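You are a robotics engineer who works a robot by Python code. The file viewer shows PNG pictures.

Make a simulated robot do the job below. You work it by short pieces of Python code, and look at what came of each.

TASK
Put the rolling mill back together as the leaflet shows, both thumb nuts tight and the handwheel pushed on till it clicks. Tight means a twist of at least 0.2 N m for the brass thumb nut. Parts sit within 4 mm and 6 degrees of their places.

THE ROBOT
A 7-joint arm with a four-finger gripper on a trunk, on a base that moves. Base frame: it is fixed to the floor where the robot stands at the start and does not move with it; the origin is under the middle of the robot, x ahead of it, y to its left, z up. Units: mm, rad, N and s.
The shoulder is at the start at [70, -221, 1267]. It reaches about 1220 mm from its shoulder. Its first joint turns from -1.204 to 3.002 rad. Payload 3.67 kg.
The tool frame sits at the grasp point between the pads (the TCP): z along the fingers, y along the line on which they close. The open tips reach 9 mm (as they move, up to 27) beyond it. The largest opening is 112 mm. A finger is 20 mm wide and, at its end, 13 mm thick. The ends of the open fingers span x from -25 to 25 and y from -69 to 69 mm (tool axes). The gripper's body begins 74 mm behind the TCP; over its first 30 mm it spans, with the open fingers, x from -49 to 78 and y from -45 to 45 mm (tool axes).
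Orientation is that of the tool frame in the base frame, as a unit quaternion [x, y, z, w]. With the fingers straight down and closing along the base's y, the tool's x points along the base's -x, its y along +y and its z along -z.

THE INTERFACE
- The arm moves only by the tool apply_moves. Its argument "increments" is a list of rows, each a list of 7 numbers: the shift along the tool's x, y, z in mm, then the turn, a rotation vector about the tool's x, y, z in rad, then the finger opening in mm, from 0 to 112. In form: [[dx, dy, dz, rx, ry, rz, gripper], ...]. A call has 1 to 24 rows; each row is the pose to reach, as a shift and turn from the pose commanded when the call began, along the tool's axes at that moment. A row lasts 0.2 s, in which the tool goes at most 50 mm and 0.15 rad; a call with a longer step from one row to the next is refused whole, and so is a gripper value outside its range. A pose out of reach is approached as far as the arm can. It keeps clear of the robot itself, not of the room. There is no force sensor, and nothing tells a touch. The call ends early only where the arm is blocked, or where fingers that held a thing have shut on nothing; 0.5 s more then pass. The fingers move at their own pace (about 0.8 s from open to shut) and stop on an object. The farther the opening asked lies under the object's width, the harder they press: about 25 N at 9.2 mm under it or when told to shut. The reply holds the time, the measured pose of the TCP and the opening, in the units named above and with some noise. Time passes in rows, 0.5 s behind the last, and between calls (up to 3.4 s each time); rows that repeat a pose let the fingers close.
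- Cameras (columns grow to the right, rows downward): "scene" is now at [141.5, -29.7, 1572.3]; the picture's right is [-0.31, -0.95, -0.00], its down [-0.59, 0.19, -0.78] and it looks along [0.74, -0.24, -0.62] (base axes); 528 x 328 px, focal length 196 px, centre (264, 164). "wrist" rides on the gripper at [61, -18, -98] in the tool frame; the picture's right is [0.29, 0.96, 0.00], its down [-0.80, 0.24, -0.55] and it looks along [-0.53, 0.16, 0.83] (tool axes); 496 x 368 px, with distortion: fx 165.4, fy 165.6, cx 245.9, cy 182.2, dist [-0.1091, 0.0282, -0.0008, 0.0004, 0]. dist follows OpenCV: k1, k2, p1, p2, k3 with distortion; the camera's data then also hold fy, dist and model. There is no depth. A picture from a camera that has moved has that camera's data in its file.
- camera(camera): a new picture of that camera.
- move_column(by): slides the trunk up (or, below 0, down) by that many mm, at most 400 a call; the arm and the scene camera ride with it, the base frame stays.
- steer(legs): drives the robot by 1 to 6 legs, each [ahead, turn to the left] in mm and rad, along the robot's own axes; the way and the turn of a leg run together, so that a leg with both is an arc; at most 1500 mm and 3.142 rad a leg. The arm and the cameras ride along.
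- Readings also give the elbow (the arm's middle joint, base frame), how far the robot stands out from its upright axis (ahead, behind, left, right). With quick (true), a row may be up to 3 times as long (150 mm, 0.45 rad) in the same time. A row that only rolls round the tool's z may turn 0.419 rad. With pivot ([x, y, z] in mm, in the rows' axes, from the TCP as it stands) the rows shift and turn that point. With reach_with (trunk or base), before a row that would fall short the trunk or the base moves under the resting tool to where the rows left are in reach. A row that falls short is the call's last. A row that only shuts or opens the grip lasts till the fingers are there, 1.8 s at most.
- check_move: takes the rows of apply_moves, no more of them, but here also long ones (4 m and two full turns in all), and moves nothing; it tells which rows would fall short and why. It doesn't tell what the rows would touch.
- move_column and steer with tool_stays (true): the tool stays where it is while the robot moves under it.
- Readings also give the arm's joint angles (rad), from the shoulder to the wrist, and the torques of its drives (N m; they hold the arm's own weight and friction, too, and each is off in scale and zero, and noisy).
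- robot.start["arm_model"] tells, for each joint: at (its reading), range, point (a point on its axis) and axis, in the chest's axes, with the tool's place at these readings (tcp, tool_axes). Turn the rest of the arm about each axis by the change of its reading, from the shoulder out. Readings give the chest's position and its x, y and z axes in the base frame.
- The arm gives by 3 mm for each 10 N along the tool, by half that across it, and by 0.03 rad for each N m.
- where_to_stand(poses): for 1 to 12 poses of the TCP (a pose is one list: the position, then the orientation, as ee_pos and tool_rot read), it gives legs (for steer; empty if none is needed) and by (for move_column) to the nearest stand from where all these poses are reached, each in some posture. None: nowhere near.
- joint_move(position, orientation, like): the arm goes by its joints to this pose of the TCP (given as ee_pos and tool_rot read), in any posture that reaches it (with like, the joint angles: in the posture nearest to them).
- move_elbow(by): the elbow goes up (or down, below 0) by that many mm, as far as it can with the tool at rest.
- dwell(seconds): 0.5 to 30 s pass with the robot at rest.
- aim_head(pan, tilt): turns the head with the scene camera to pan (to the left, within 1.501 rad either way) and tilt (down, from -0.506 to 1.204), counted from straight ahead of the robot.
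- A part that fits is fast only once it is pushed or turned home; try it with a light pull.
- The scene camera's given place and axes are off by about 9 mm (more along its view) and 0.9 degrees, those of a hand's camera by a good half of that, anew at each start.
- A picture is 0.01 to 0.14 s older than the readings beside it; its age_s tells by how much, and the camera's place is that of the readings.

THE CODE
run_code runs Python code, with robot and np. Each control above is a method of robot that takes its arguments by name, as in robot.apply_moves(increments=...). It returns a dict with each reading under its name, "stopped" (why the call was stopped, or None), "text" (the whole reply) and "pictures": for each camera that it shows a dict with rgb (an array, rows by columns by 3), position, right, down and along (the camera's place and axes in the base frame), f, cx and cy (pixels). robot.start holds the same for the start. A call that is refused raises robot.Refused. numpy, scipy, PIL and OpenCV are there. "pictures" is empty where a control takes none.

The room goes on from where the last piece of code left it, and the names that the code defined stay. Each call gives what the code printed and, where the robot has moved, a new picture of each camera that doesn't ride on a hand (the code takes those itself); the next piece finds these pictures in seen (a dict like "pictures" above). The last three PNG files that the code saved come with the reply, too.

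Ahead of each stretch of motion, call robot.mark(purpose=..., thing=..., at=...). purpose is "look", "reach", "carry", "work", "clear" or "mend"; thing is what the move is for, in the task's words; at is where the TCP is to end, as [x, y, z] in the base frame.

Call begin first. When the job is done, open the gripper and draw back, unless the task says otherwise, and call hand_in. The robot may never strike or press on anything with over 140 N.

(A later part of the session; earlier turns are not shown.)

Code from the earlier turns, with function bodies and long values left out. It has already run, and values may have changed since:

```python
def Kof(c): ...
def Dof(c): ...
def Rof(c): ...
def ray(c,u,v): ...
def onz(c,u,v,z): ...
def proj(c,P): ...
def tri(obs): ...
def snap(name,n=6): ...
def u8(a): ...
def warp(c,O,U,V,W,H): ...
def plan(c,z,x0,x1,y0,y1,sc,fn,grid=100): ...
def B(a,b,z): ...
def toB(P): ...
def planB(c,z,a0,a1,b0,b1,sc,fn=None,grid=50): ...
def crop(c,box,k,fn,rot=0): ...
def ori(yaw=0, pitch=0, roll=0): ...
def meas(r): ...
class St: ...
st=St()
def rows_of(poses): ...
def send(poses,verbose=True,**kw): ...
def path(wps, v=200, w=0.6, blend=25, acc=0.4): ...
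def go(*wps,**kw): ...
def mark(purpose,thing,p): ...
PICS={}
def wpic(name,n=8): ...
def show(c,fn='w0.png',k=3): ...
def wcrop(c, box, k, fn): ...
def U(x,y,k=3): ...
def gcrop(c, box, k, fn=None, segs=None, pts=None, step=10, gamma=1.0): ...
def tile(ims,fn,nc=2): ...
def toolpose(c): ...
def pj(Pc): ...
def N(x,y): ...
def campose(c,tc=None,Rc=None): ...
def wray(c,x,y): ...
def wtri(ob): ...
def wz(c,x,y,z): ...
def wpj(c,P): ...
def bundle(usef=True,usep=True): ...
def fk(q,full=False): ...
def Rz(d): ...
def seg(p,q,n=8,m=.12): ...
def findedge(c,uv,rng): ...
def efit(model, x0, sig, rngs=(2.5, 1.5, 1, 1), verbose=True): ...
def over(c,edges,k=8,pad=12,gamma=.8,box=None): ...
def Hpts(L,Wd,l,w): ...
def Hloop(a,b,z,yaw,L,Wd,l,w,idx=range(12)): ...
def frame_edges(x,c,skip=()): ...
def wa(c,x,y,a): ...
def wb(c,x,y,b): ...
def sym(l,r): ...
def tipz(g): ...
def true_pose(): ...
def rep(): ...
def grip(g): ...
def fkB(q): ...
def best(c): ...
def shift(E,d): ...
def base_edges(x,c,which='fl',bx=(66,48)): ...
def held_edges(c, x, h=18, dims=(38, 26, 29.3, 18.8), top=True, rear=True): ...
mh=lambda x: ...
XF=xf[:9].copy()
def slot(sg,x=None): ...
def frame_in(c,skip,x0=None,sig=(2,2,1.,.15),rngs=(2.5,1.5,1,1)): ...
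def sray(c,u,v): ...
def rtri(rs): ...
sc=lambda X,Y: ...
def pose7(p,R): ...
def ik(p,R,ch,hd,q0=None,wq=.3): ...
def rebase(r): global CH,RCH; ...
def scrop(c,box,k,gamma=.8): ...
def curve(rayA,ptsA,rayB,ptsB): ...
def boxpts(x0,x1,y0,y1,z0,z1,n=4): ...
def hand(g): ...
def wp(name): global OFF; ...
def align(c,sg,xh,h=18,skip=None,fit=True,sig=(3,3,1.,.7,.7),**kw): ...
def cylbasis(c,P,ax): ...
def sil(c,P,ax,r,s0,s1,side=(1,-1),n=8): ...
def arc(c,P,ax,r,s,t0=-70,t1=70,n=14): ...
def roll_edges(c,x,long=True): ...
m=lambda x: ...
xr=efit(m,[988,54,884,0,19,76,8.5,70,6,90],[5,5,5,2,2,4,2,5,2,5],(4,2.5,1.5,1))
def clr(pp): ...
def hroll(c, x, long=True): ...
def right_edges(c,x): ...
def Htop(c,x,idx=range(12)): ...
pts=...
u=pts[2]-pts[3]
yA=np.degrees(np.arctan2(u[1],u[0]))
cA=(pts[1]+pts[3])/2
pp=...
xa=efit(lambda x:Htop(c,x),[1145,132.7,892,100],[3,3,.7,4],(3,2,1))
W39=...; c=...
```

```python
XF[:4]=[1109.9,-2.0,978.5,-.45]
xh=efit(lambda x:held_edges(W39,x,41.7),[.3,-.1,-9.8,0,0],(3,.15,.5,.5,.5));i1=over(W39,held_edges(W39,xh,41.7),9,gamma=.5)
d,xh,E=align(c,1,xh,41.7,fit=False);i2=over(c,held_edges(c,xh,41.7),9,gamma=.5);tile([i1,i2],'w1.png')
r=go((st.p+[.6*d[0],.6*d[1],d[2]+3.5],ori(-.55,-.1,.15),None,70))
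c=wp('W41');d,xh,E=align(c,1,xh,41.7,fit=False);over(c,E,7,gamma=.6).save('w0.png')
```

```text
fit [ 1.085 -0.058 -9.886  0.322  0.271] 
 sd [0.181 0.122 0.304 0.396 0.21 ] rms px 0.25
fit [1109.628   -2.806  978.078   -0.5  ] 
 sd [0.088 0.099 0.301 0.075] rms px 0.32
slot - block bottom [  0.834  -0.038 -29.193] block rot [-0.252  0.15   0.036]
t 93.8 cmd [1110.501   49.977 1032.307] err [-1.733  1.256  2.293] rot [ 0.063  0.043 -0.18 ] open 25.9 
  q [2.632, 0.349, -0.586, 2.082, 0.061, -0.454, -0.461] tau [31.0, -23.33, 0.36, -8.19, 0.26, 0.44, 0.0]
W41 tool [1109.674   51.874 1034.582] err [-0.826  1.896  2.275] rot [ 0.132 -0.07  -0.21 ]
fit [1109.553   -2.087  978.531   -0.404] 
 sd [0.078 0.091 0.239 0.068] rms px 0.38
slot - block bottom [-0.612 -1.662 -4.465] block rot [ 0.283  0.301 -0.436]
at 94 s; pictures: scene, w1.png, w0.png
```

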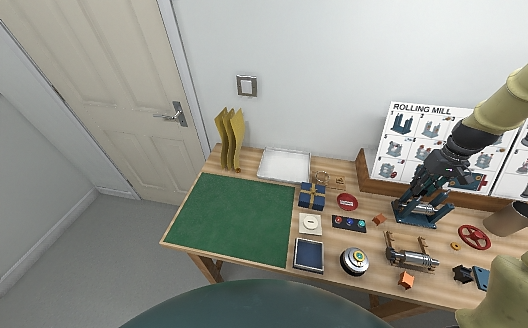

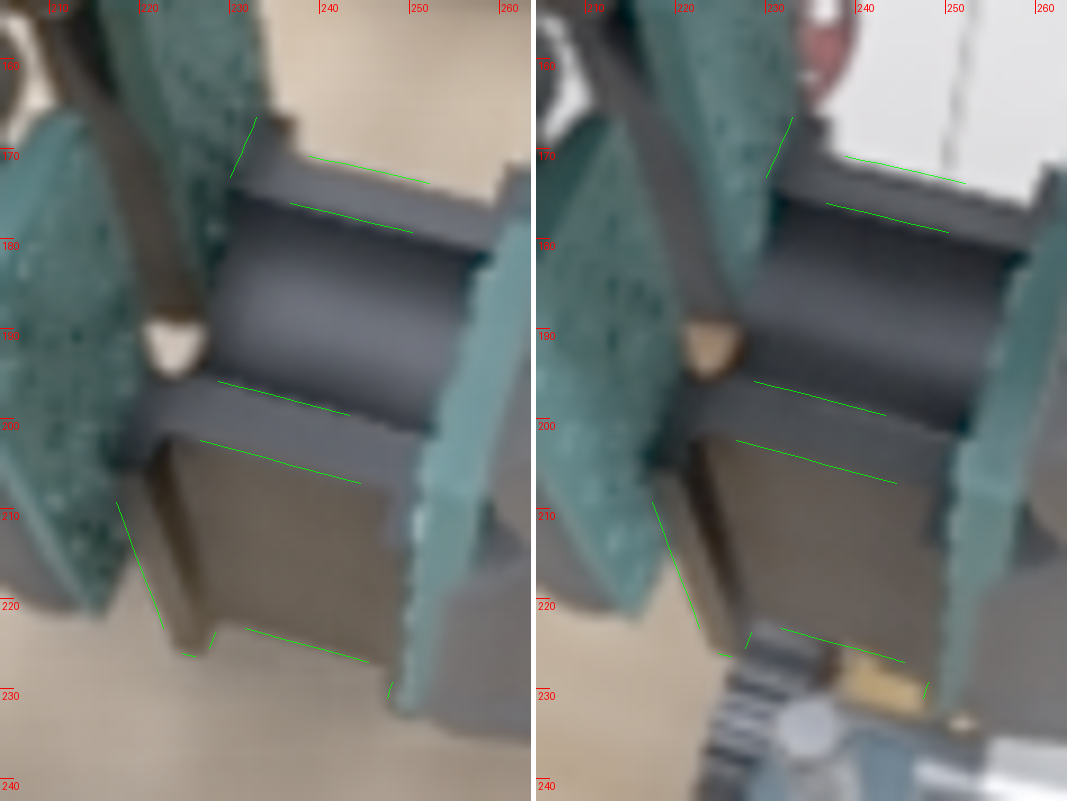

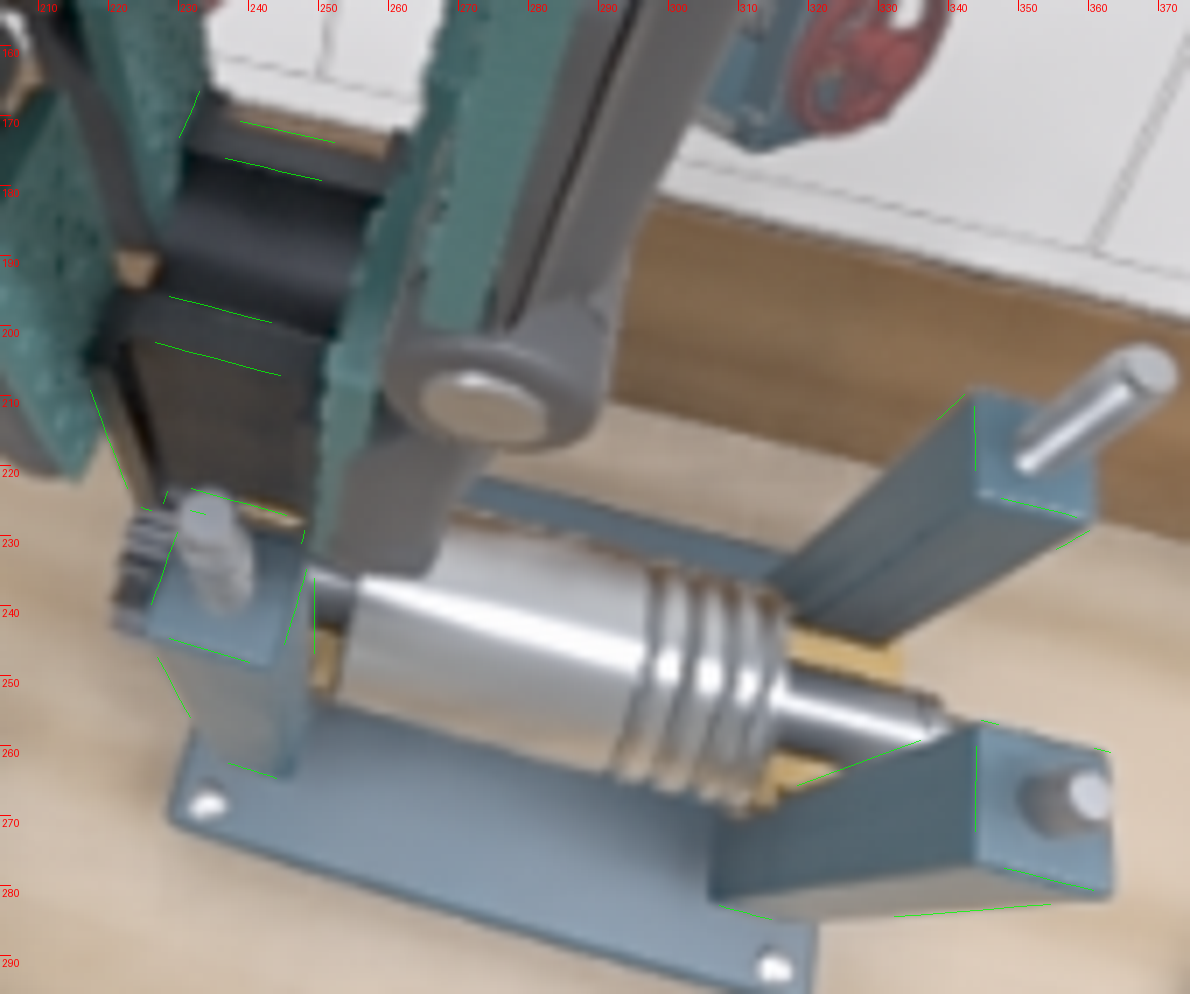

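```python
def enter(sg,d,xh,h,tag):
    for i in range(3):
        if np.abs(d[:2]).max()<.7: break
        go((st.p+[.9*d[0],.9*d[1],min(0,d[2]+2.2)],None,None,20));c=wp(tag+'a%d'%i);d,_,E=align(c,sg,xh,h,fit=False)
    else:
        if np.abs(d[:2]).max()>=.7: return False,d,c,E
    go((st.p+[.7*d[0],.7*d[1],d[2]-6],None,None,25));c=wp(tag+'b');d,_,E=align(c,sg,xh,h,fit=False)
    return d[2]>4.3,d,c,E
ok,d,c,E=enter(1,d,xh,41.7,'W42');over(c,E,6,gamma=.6).save('w0.png');print(ok)
if ok:
    r=go((st.p+[d[0],d[1],-8],None,None,50),(st.p+[d[0],d[1],d[2]-70],None,None,70),(st.p+[d[0],d[1],d[2]-76.5],None,None,25));c=wp('W43');show(c,'w1.png',2)
```

```text
t 94.6 cmd [1109.95    48.482 1030.041] err [-0.81  -0.565  0.959] rot [ 0.176  0.057 -0.31 ] open 25.9 
  q [2.628, 0.356, -0.59, 2.08, 0.058, -0.45, -0.464] tau [31.05, -23.91, 0.44, -8.22, 0.23, 0.56, 0.0]
W42a0 tool [1109.133   48.346 1031.107] err [-0.816 -0.136  1.065] rot [ 0.147 -0.008 -0.266]
fit [1109.296   -2.486  978.215   -0.45 ] 
 sd [0.077 0.081 0.218 0.065] rms px 0.39
slot - block bottom [-0.231  1.453 -1.305] block rot [ 0.298  0.363 -0.493]
t 95.3 cmd [1109.742   49.79  1030.041] err [ 0.253 -0.816  0.359] rot [ 0.176  0.057 -0.181] open 25.9 
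  q [2.628, 0.356, -0.588, 2.08, 0.059, -0.45, -0.463] tau [31.17, -23.51, 0.06, -8.3, 0.27, 0.47, -0.12]
W42a1 tool [1109.73    49.204 1030.72 ] err [-0.012 -0.586  0.679] rot [ 0.185 -0.018 -0.254]
fit [1109.596   -2.089  977.833   -0.412] 
 sd [0.078 0.088 0.238 0.067] rms px 0.36
slot - block bottom [-0.57   0.958 -1.3  ] block rot [ 0.336  0.353 -0.48 ]
t 96.2 cmd [1109.229   50.652 1030.041] err [-1.464 -0.309  0.759] rot [ 0.176  0.057 -0.181] open 25.9 
  q [2.627, 0.354, -0.586, 2.084, 0.059, -0.447, -0.461] tau [31.33, -22.22, 1.0, -8.0, 0.32, 0.53, -0.16]
W42a2 tool [1108.264   50.652 1030.261] err [-0.964 -0.     0.219] rot [ 0.182  0.007 -0.242]
fit [1109.002   -2.294  978.26    -0.469] 
 sd [0.079 0.093 0.23  0.067] rms px 0.37
slot - block bottom [ 0.375 -0.692 -0.413] block rot [ 0.333  0.378 -0.469]
t 97.2 cmd [1109.491   50.168 1023.628] err [-2.057  1.019 -0.828] rot [ 0.106 -0.298 -0.31 ] open 25.9 
  q [2.62, 0.36, -0.583, 2.087, 0.059, -0.431, -0.463] tau [31.22, -22.99, 0.07, -7.18, 0.47, -0.09, -0.09]
W42b tool [1108.152   51.076 1023.95 ] err [-1.339  0.908  0.322] rot [ 0.116 -0.271 -0.215]
fit [1109.145   -2.18   978.395   -0.508] 
 sd [0.076 0.086 0.205 0.066] rms px 0.36
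slot - block bottom [ 0.416 -0.943  6.028] block rot [ 0.267  0.099 -0.441]
True
t 99.2 cmd [1109.907   49.224  953.156] err [-0.461  0.638  2.844] rot [ 0.092 -0.185  0.046] open 25.9 
  q [2.505, 0.431, -0.534, 2.068, 0.056, -0.319, -0.466] tau [29.75, -21.0, -2.71, -5.63, -0.18, 0.52, 0.03]
W43 tool [1109.613   49.802  956.049] err [-0.294  0.577  2.893] rot [ 0.014 -0.305  0.061]
at 99 s; pictures: scene, w0.png, w1.png
```

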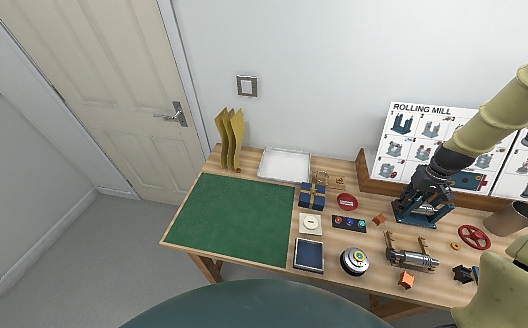

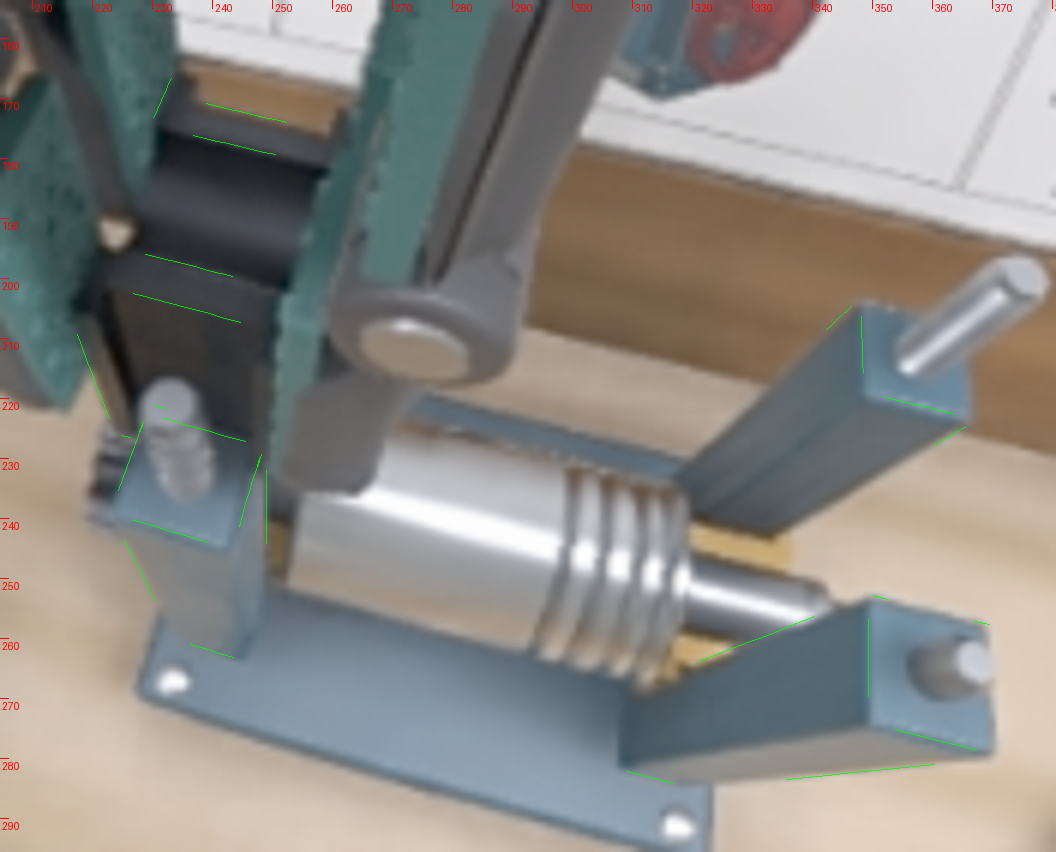

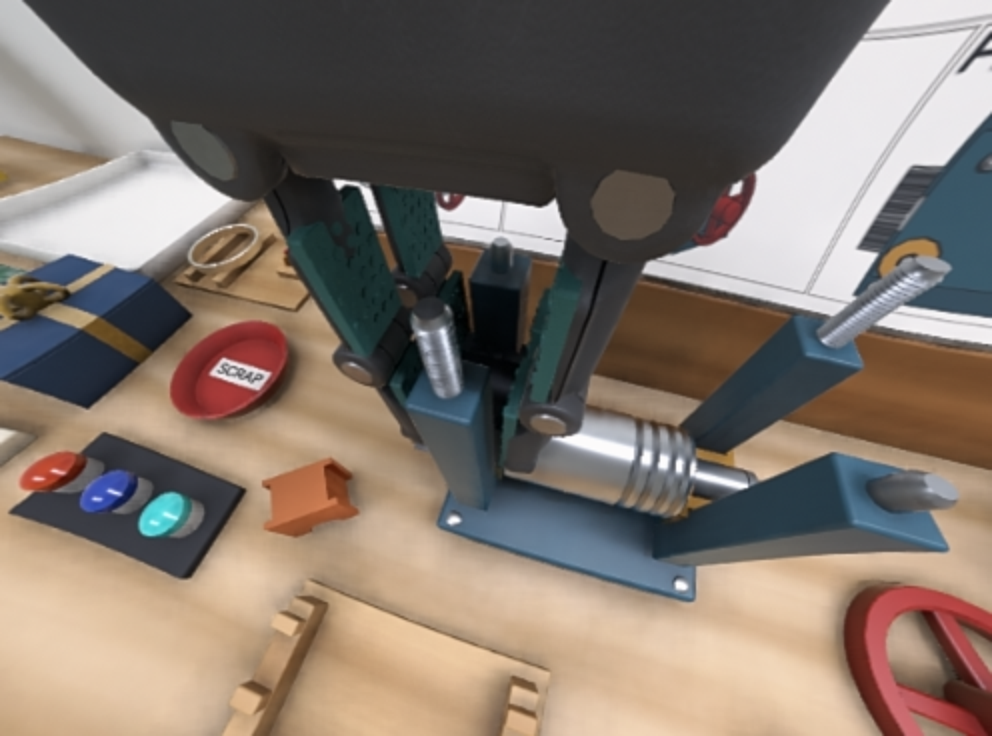

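```python
mark('clear','first black spacer block',(1110,50,1042))
r=grip(35);c=wp('W44')
tile([gcrop(PICS['W43'],(220,150,275,200),10,gamma=.4),gcrop(c,(220,150,275,200),10,gamma=.4)],'w1.png')
mark('reach','second black spacer block',(902,-79,901))
pp=path([((1110,49.5,1045),None,None,150),((1020,0,1045),None,44,220),((902,-79,950),ori(-13),44,220)]);print(clr(pp),robot.check_move(increments=rows_of(pp))['text'])
r=send(pp);c=W45=wp('W45');show(c,'w0.png',2)
xa=efit(lambda x:Htop(c,x),[902,-79,891.7,-13],[3,3,.5,4],(4,3,2,1));over(c,Htop(c,xa),10,gamma=.5).save('w2.png')
```

```text
t 100.1 cmd [1109.907   49.224  953.156] err [-0.621  0.077  0.944] rot [ 0.092 -0.185  0.046] open 34.6 
  q [2.503, 0.435, -0.534, 2.066, 0.054, -0.319, -0.466] tau [31.72, -23.22, -0.7, -6.25, 0.32, 0.62, -0.05]
W44 tool [1109.331   49.332  954.18 ] err [-0.576  0.108  1.024] rot [ 0.063 -0.279  0.072]
[7, 7, 8, 15, 14, 17, 49, 70, 95, 117, 124, 128] every row is in reach
t 103.0 cmd [902. -79. 950.] err [-2.2  -1.28 -0.2 ] rot [ 0.     0.    -0.005] open 44.1 
  q [2.789, 0.62, -1.004, 2.279, -0.019, -0.159, -0.62] tau [15.26, -31.03, 0.08, -3.99, 0.18, 0.46, -0.17]
W45 tool [899.292 -80.302 950.101] err [-2.708 -1.302  0.101] rot [-0.118 -0.038 -0.034]
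fit [901.671 -80.06  891.475 -15.821] 
 sd [0.258 0.104 0.479 0.341] rms px 0.29
at 103 s; pictures: scene, w1.png, w0.png, w2.png
```

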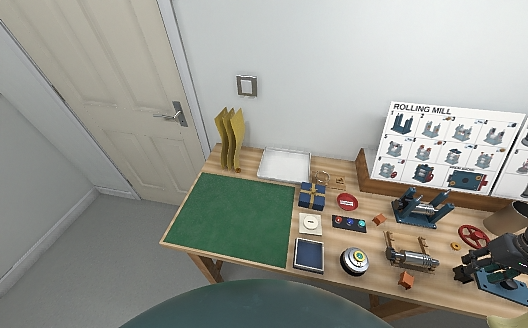

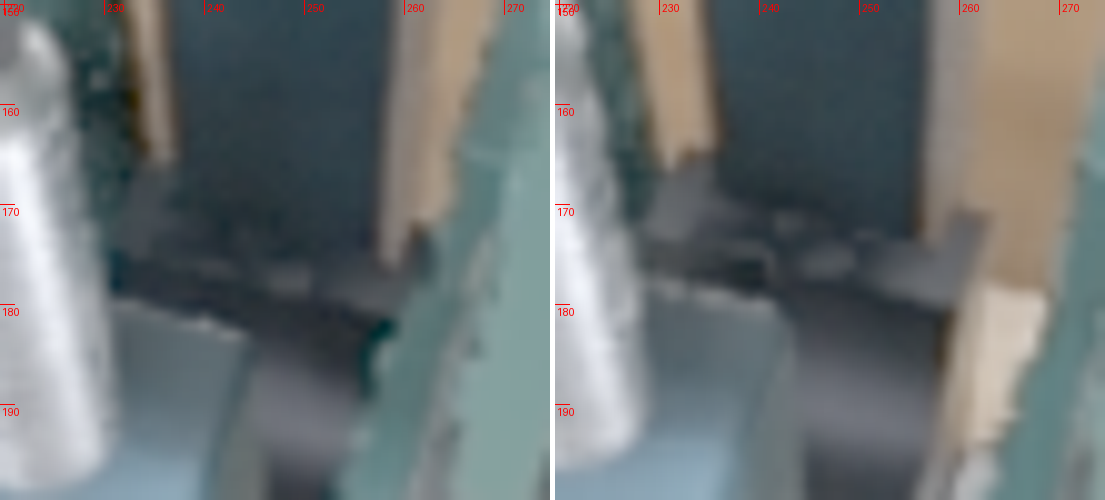

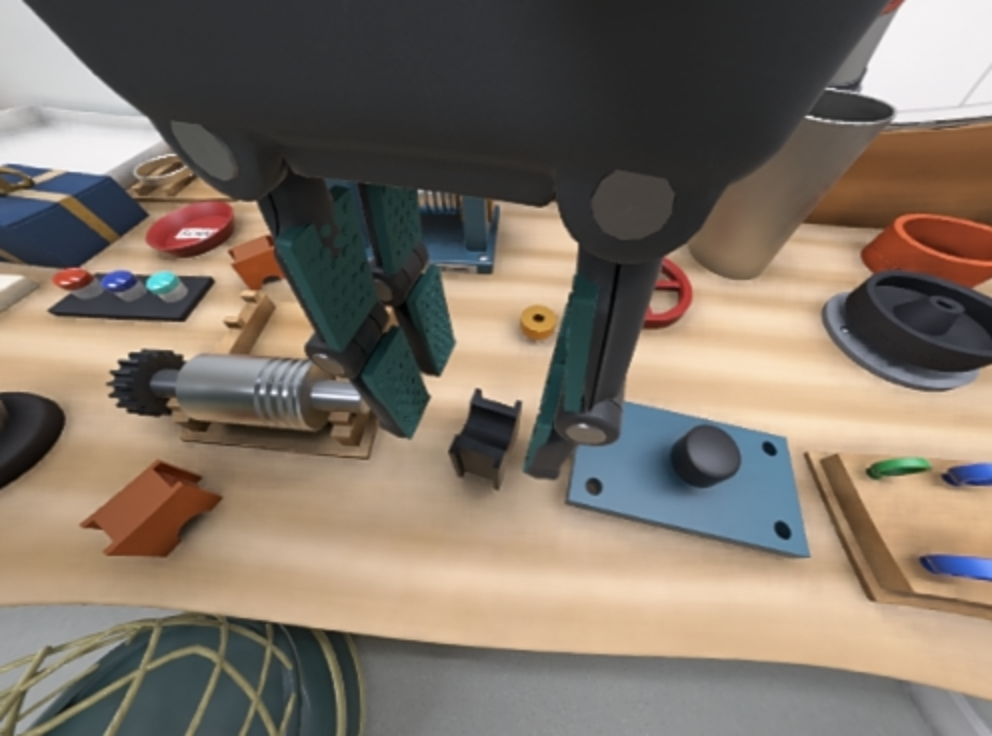

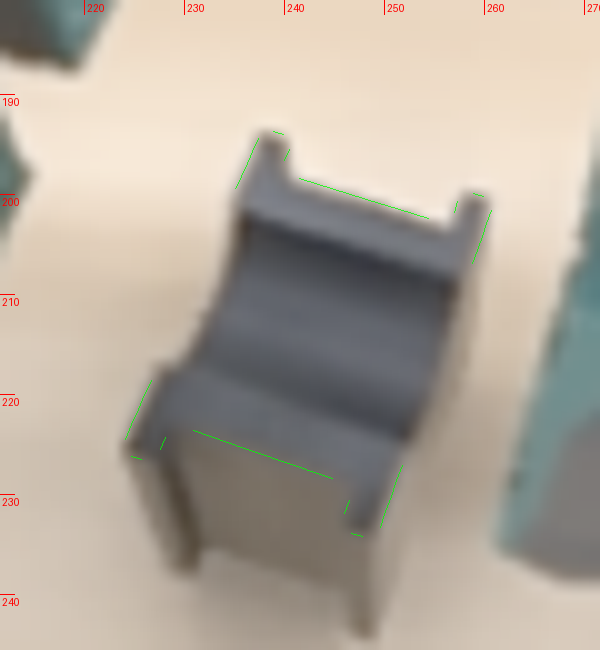

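```python
def pick_block(x,tag,dz=9.5,c=None):
    e=c['tool'][0]-st.p;t=np.array([x[0],x[1],x[2]+dz])-e*[.8,.8,0]-[0,0,.7]
    go((t+[0,0,30],ori(x[3]),None,80),(t,None,None,80));c=wp(tag+'a')
    assert np.linalg.norm(c['tool'][0]-st.p)<4.5
    grip(12);c=wp(tag+'b');assert 24<c['open']<28;return c
cg=pick_block(xa,'W46',c=c)
xh=efit(lambda x:held_edges(cg,x,41.7),[.5,-.1,891.6-cg['tool'][0][2],0,0],(3,.15,.5,.5,.5));i1=over(cg,held_edges(cg,xh,41.7),9,gamma=.5)
mark('carry','second black spacer block',(1110,-54.5,955))
r=go((st.p+[3,0,40],None,None,130),((1040,-56,1062),ori(-.45),None,200),((1110,-54.5,1062),None,None,150),((1110,-54.5,1040),None,None,70))
c=wp('W47');d,xh,E=align(c,-1,xh,41.7,fit=False);tile([i1,over(c,held_edges(c,xh,41.7),9,gamma=.5)],'w1.png');over(c,E,7,gamma=.6).save('w0.png')
```

```text
t 104.8 cmd [903.838 -79.018 900.275] err [-0.077 -0.199  1.425] rot [0.    0.    0.091] open 44.1 
  q [2.704, 0.707, -0.946, 2.246, 0.002, -0.084, -0.585] tau [16.93, -33.46, 0.36, -2.51, 0.21, 0.51, -0.16]
W46a tool [903.797 -79.467 901.02 ] err [-0.041 -0.448  0.745] rot [-0.013 -0.025  0.112]
t 105.6 cmd [903.838 -79.018 900.275] err [ 0.045 -0.27   1.725] rot [ 0.115 -0.001  0.091] open 25.9 
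  q [2.707, 0.709, -0.948, 2.246, 0.002, -0.087, -0.586] tau [16.89, -33.27, 0.32, -3.96, 0.28, 0.64, -0.11]
W46b tool [903.679 -79.29  901.375] err [-0.158 -0.271  1.1  ] rot [ 0.175 -0.002  0.066]
fit [-0.899 -0.029 -9.72   0.279  0.329] 
 sd [0.184 0.114 0.313 0.317 0.229] rms px 0.22
t 108.6 cmd [1110.   -54.5 1040. ] err [-2.616 -1.07   0.5  ] rot [ 0.044 -0.341 -0.053] open 25.9 
  q [2.677, 0.469, -0.716, 1.965, -0.016, -0.525, -0.555] tau [27.18, -29.46, 0.93, -9.22, 0.23, 0.54, -0.11]
W47 tool [1108.021  -55.151 1041.419] err [-1.979 -0.651  1.419] rot [ 0.009 -0.314 -0.133]
fit [1109.52    -3.032  978.063   -0.335] 
 sd [0.099 0.139 0.32  0.082] rms px 0.28
slot - block bottom [  2.048  -0.351 -11.931] block rot [ 0.01   0.014 -0.304]
at 109 s; pictures: scene, w1.png, w0.png
```

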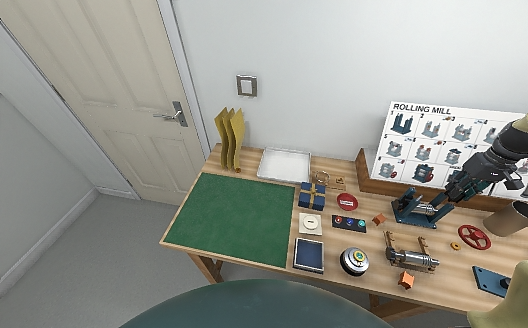

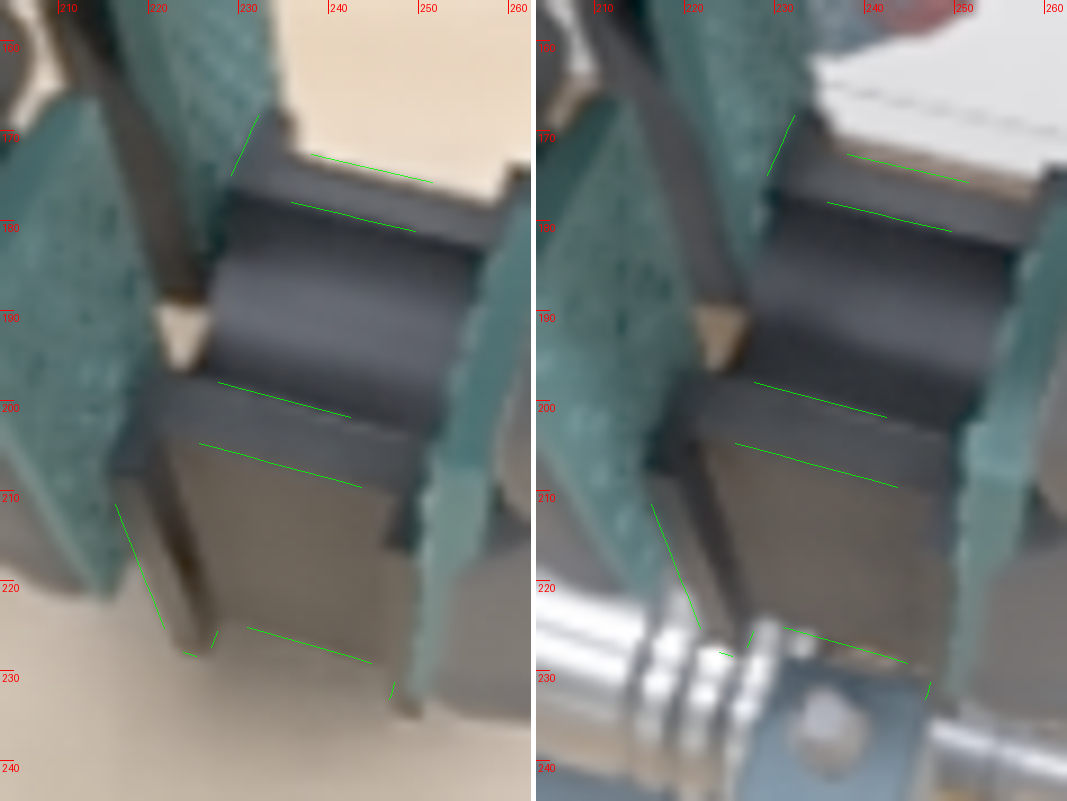

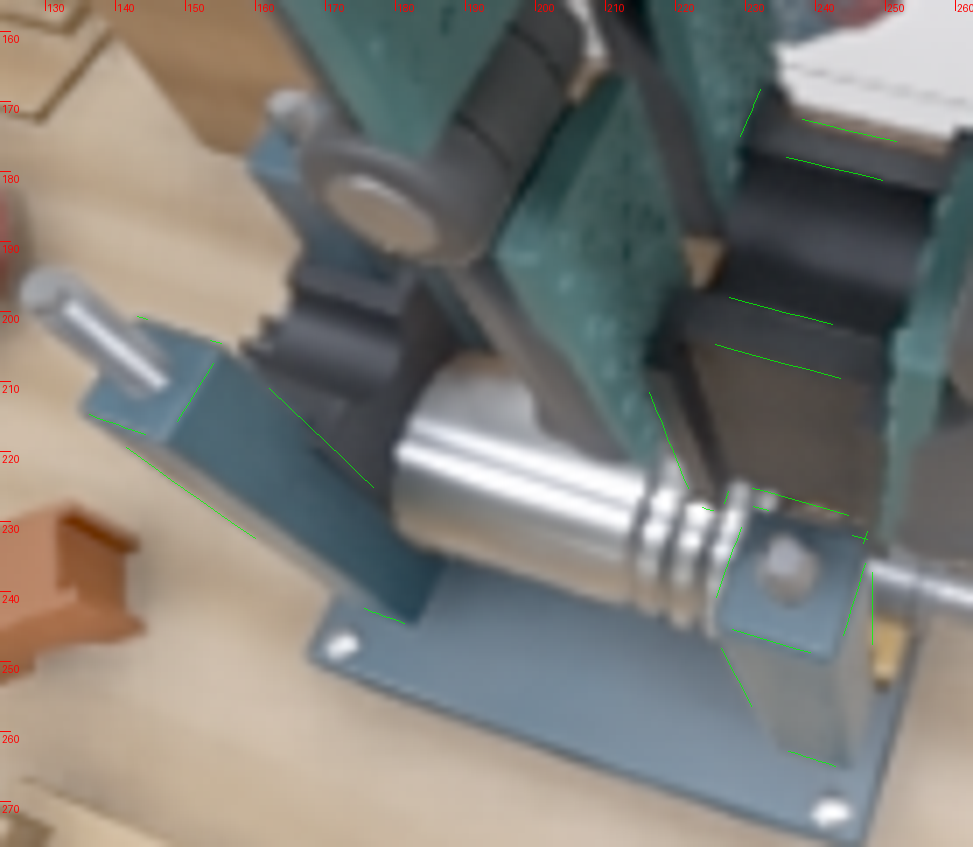

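```python
def enter(sg,d,xh,h,tag):
    for i in range(3):
        if np.abs(d[:2]).max()<.85 and d[2]>-6: break
        go((st.p+[.75*d[0],.75*d[1],min(0,d[2]+(3.5 if i==0 else 2))],None,None,30));c=wp(tag+'a%d'%i);d,_,E=align(c,sg,xh,h,fit=False)
    else:
        if np.abs(d[:2]).max()>=.85: return False,d,c,E
    go((st.p+[.6*d[0],.6*d[1],d[2]-6],None,None,25));c=wp(tag+'b');d,_,E=align(c,sg,xh,h,fit=False)
    return d[2]>4.0,d,c,E
ok,d,c,E=enter(-1,d,xh,41.7,'W48');over(c,E,6,gamma=.6).save('w0.png');print(ok)
if ok:
    r=go((st.p+[d[0],d[1],-8],None,None,50),(st.p+[d[0],d[1],d[2]-70],None,None,70),(st.p+[d[0],d[1],d[2]-76.5],None,None,25));c=wp('W49');show(c,'w1.png',3)
```

```text
t 109.7 cmd [1111.536  -54.763 1031.569] err [-2.124 -0.262  1.331] rot [ 0.044 -0.341 -0.053] open 25.9 
  q [2.662, 0.478, -0.707, 1.96, -0.016, -0.513, -0.553] tau [29.26, -30.58, 0.88, -9.71, 0.29, 0.53, -0.05]
W48a0 tool [1110.365  -54.947 1032.599] err [-1.17  -0.183  1.031] rot [ 0.015 -0.308 -0.115]
fit [1109.971   -3.064  978.554   -0.34 ] 
 sd [0.093 0.126 0.286 0.079] rms px 0.3
slot - block bottom [ 0.156 -0.593 -2.62 ] block rot [ 0.017  0.021 -0.285]
t 110.6 cmd [1111.63   -55.119 1022.948] err [0.32  0.67  2.052] rot [ 0.029 -0.227  0.06 ] open 25.9 
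  q [2.649, 0.483, -0.7, 1.958, -0.016, -0.503, -0.552] tau [28.46, -30.77, 2.11, -8.87, 0.43, 0.6, -0.16]
W48b tool [1111.668  -54.453 1025.24 ] err [0.039 0.666 2.292] rot [-0.067 -0.252 -0.024]
fit [1110.512   -3.127  978.701   -0.348] 
 sd [0.091 0.127 0.279 0.077] rms px 0.34
slot - block bottom [-0.562 -1.075  4.884] block rot [-0.066  0.077 -0.195]
True
t 112.5 cmd [1111.067  -56.194  951.333] err [-0.944 -0.712  4.367] rot [-0.07  -0.355 -0.053] open 25.9 
  q [2.543, 0.562, -0.649, 1.941, -0.019, -0.401, -0.552] tau [25.86, -26.35, 1.56, -6.0, 0.33, 0.44, -0.02]
W49 tool [1110.691  -56.002  955.028] err [-0.376  0.192  3.696] rot [-0.003 -0.287 -0.083]
at 113 s; pictures: scene, w0.png, w1.png
```

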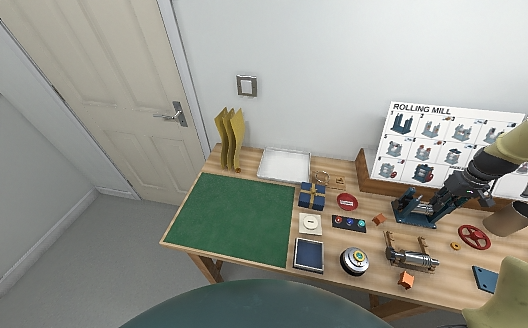

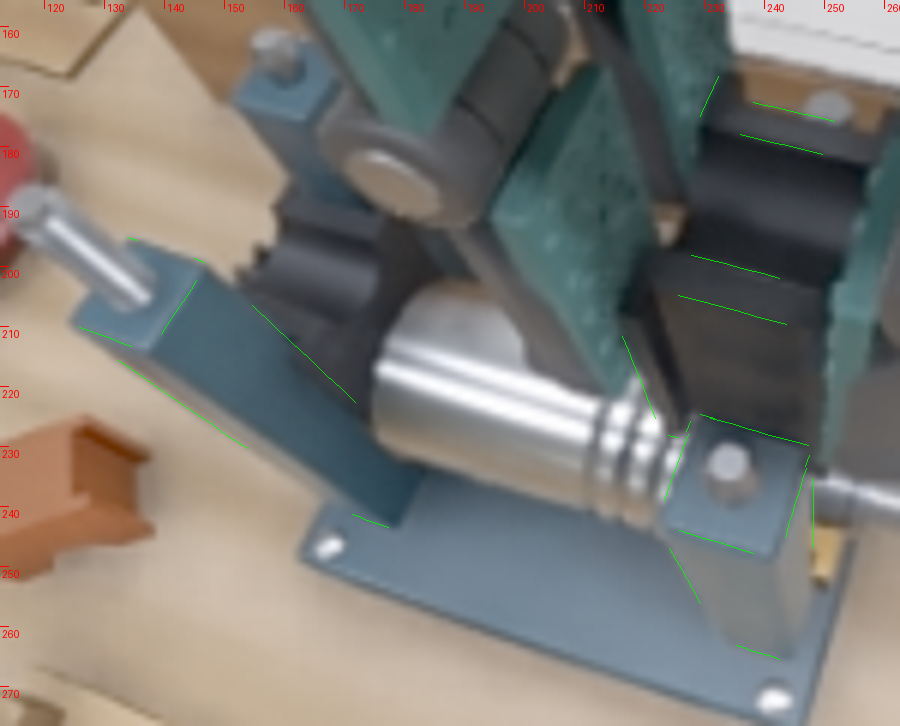

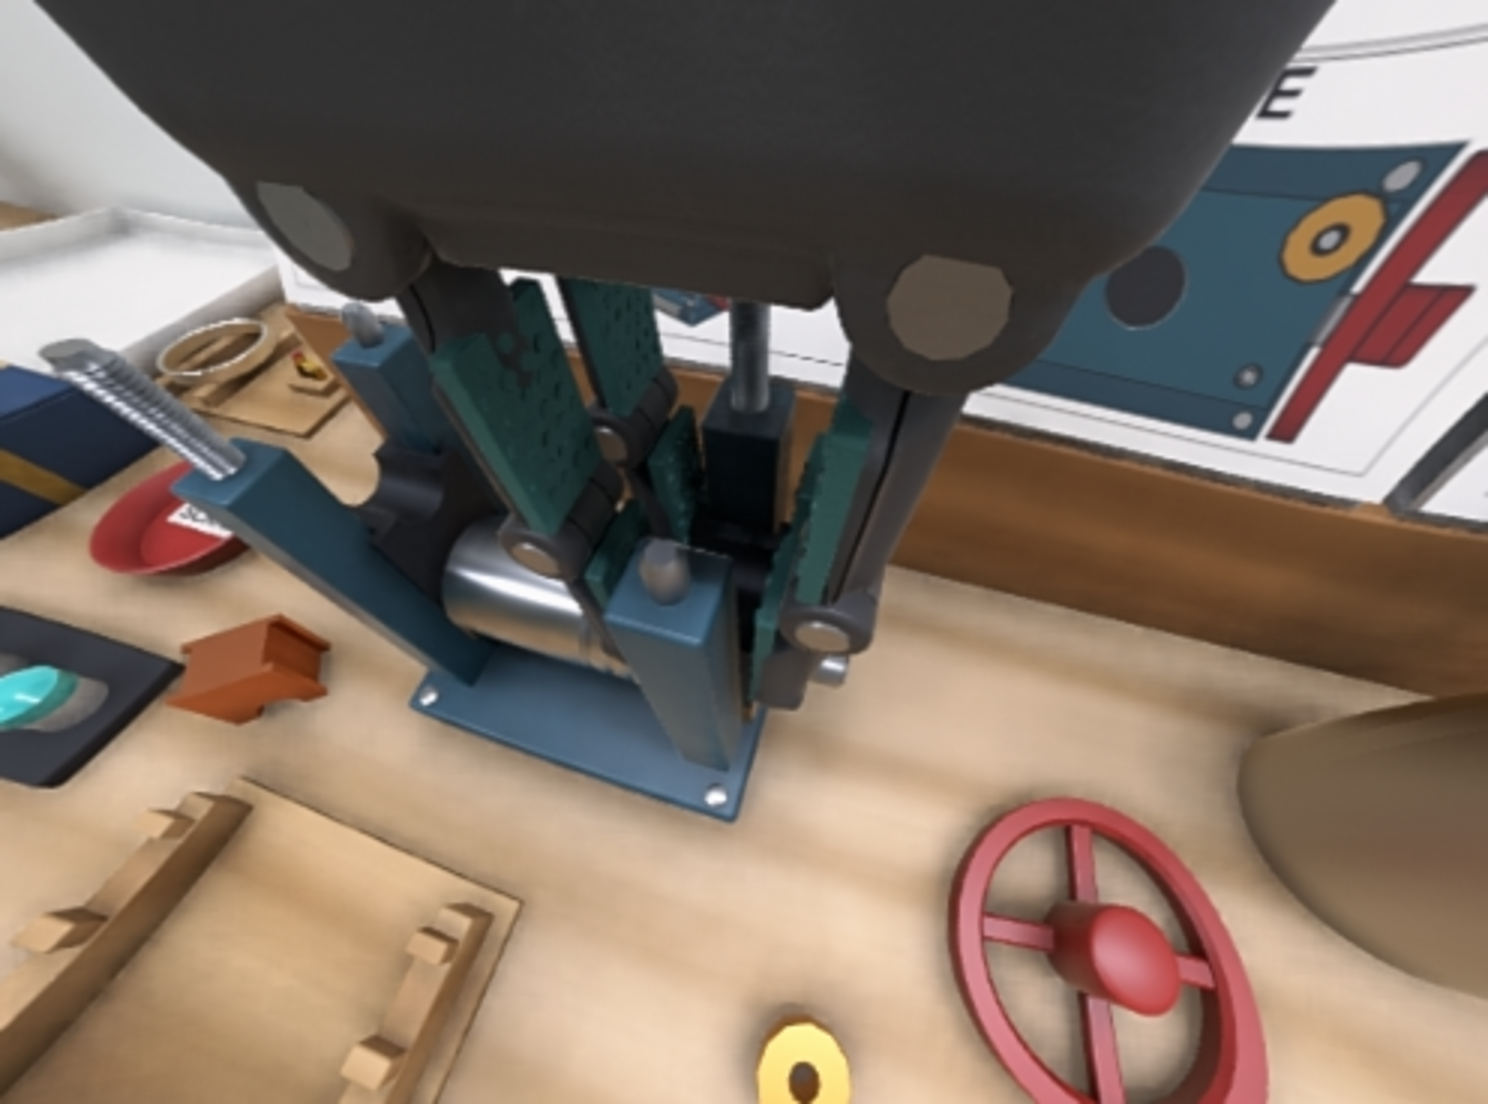

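```python
print('left black top',wa(c,*N(415,457),1125.8))
mark('clear','second black spacer block',(1111,-56,1045))
r=grip(35)
mark('reach','upper roll',(918,61,895))
pp=path([((1111,-55.5,1045),None,None,150),((1030,-10,1045),ori(25),58,200),((919,61,950),ori(89.3),58,200)],w=.7);print(clr(pp),robot.check_move(increments=rows_of(pp))['text'])
r=send(pp);c=W50=wp('W50');show(c)
xu0=np.r_[918,58.8,879.2,-.8,xr[4:7],66,xr[8:]]
x1=efit(lambda x:roll_edges(c,np.r_[x,xu0[4:]],False)[:-1],xu0[:4],[3,2,.5,1],(4,3,2,1));over(c,roll_edges(c,np.r_[x1,xu0[4:]],False),6,pad=30).save('w1.png')
```

```text
left black top [1125.8     53.002  940.669]
t 113.3 cmd [1111.067  -56.194  951.333] err [-2.277 -0.759  0.967] rot [ 0.029 -0.227 -0.053] open 34.7 
  q [2.541, 0.565, -0.649, 1.939, -0.021, -0.398, -0.552] tau [28.82, -29.58, 1.46, -7.59, 0.39, 0.52, -0.01]
[7, 7, 8, 16, 25, 32, 32, 39, 44, 55, 53, 59, 67, 78, 94, 105, 109] every row is in reach
t 117.2 cmd [919.  61. 950.] err [-1.199 -0.307  0.7  ] rot [ 0.181 -0.141  0.276] open 57.8 
  q [2.672, 0.499, -0.726, 2.456, -0.778, -0.019, -1.386] tau [21.38, -24.21, 0.74, -1.19, 0.15, 0.59, -0.16]
W50 tool [918.206  61.237 949.964] err [-0.794  0.237 -0.036] rot [ 0.212 -0.226  0.236]
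fit [919.465  59.285 879.247  -2.994] 
 sd [0.138 0.159 0.321 0.198] rms px 0.48
at 117 s; pictures: scene, w0.png, w1.png
```

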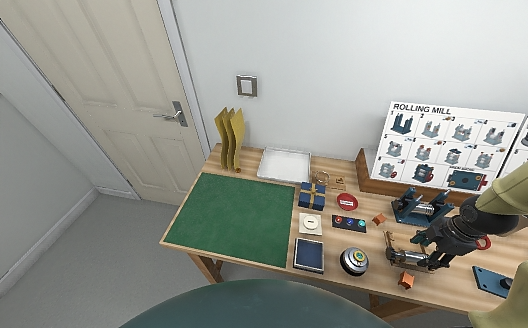

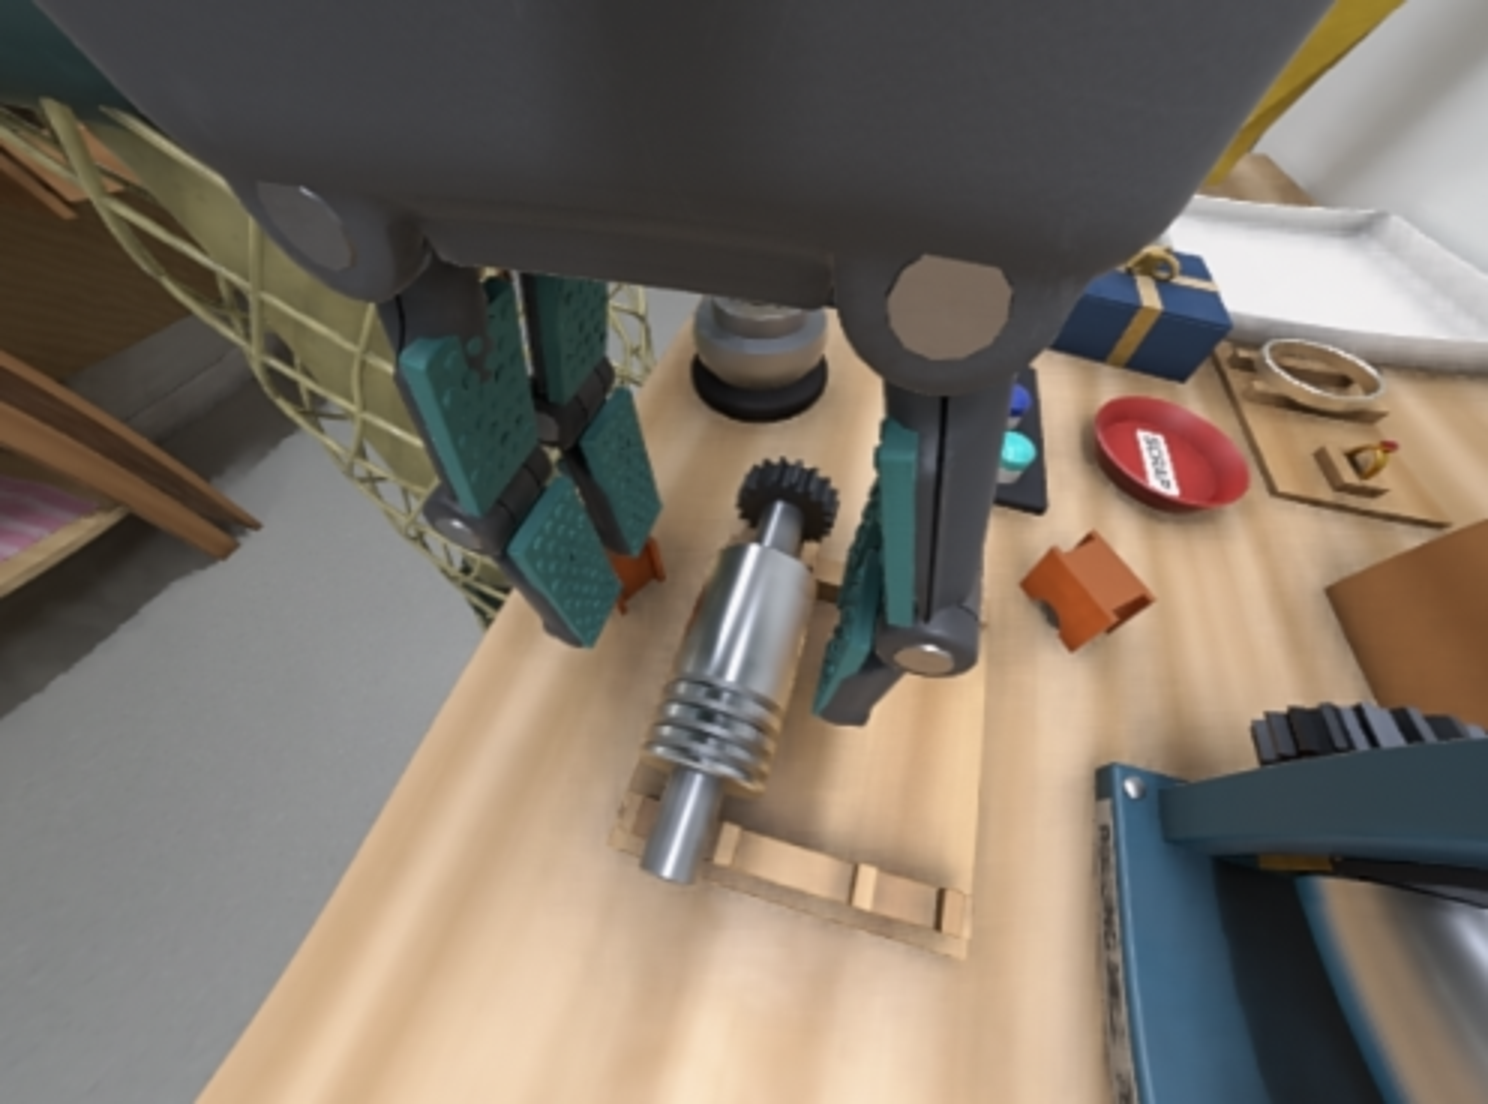

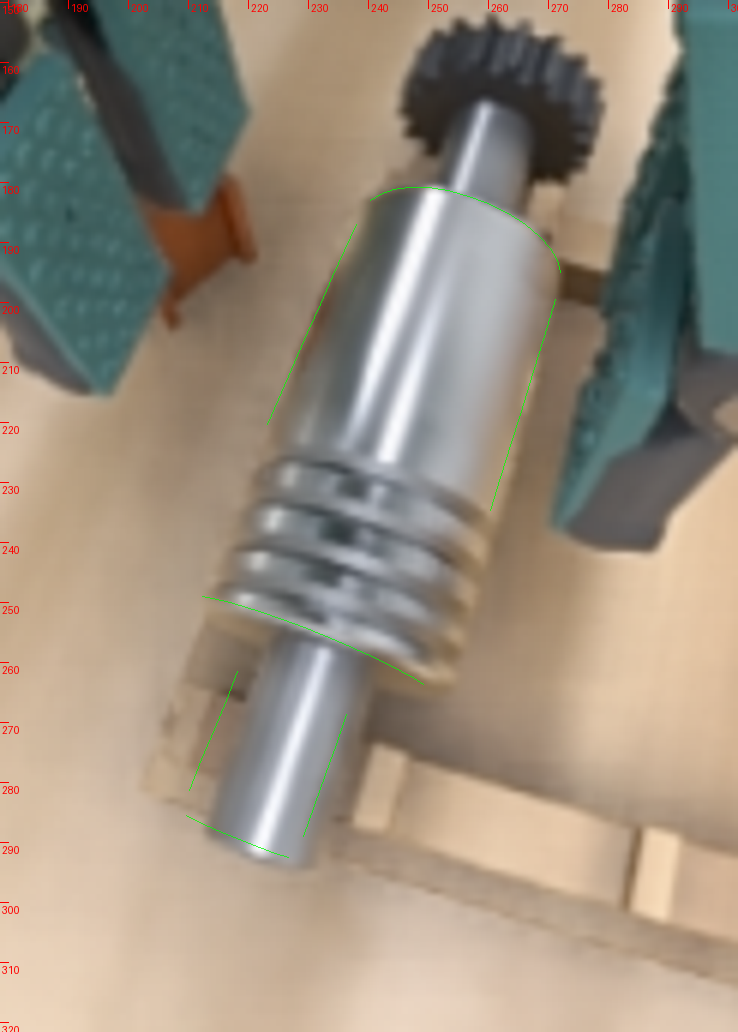

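```python
x1=efit(lambda x:roll_edges(c,np.r_[x,xu0[4:]],False)[2:-1],[920.8,59,879.2,-.8],[3,2,.3,.3],(1.5,1))
r=go(((x1[0]+.5,61,894.7),ori(89.2),None,100));c=wp('W51')
r=grip(26);c=wp('W52')
mark('carry','upper roll',(1110,0,961))
pp=path([(st.p+[0,0,45],None,None,110),((1020,25,1052),ori(89.7),None,180),((1111,0,1052),None,None,160),((1111,0,1030),None,None,90)])
r=send(pp);c=wp('W53')
xg=efit(lambda x:hroll(c,x,False)[0],[2.2,0,15.8,-.5,.3],[2,.2,.4,.7,.5]);E,P,ax=hroll(c,xg,False);print(P,ax);i1=over(c,E,5)
d=np.array([1110,-2.4])-P[:2];print(d)
r=go(((st.p[0]+.8*d[0],st.p[1]+.8*d[1],1015),None,None,70),((st.p[0]+.8*d[0],st.p[1]+.8*d[1],986),None,None,70));c=wp('W54');show(c)
def stud_edges(c,x):
    T=lambda p:Rz(x[3])@np.array(p,float)+x[:3];h=XF[4]/2;t=np.radians(np.linspace(0,345,24))
    return [(c,np.array([T([24+4*np.cos(k),-h+4*np.sin(k),26.5]) for k in t]))]+right_edges(c,x)[2:7]
E,P,ax=hroll(c,xg,False);print(P,ax);over(c,E+stud_edges(c,[1110,-2.4,978.3,-.45]),6).save('w1.png')
```

```text
fit [920.291  59.06  879.392  -0.288] 
 sd [0.213 0.145 0.29  0.239] rms px 0.37
t 118.4 cmd [920.791  61.    894.7  ] err [-1.579 -0.549 -0.7  ] rot [ 0.181 -0.141  0.285] open 57.8 
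  q [2.475, 0.515, -0.668, 2.416, -0.761, 0.12, -1.368] tau [25.08, -22.25, -1.17, 0.69, 0.25, 0.58, -0.06]
W51 tool [919.509  60.786 893.971] err [-1.282 -0.214 -0.729] rot [ 0.214 -0.093  0.289]
t 119.2 cmd [920.791  61.    894.7  ] err [-1.612 -0.041 -1.1  ] rot [ 0.342 -0.121  0.376] open 41.5 
  q [2.473, 0.515, -0.668, 2.416, -0.761, 0.122, -1.368] tau [25.45, -22.53, -0.57, -1.01, 0.26, 0.43, -0.15]
W52 tool [919.32   61.009 893.543] err [-1.471  0.009 -1.157] rot [ 0.258 -0.09   0.328]
t 122.4 cmd [1111.    0. 1030.] err [-0.314  1.224  0.2  ] rot [ 0.321  0.041 -0.376] open 41.5 
  q [2.803, 0.621, -0.548, 2.03, -0.592, -0.553, -1.546] tau [29.19, -35.51, 7.56, -10.21, 0.4, 0.31, -0.09]
W53 tool [1110.307    1.03  1030.252] err [-0.693  1.03   0.252] rot [ 0.183 -0.037 -0.279]
fit [ 2.409  0.027 14.508 -0.8    0.548] 
 sd [0.207 0.133 0.324 0.331 0.159] rms px 0.17
[1110.264   -1.332 1015.737] [0.02  1.    0.017]
[-0.264 -1.068]
t 124.7 cmd [1110.788   -0.854  986.   ] err [-2.011 -1.229 -0.1  ] rot [ 0.251 -0.049 -0.376] open 41.5 
  q [2.724, 0.649, -0.536, 2.025, -0.611, -0.48, -1.532] tau [29.83, -36.19, 6.05, -9.23, 0.34, 0.63, -0.11]
W54 tool [1108.886   -1.179  987.034] err [-1.903 -0.325  1.034] rot [ 0.204 -0.1   -0.314]
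[1108.858   -3.536  972.518] [0.02  1.    0.018]
at 125 s; pictures: scene, w0.png, w1.png
```

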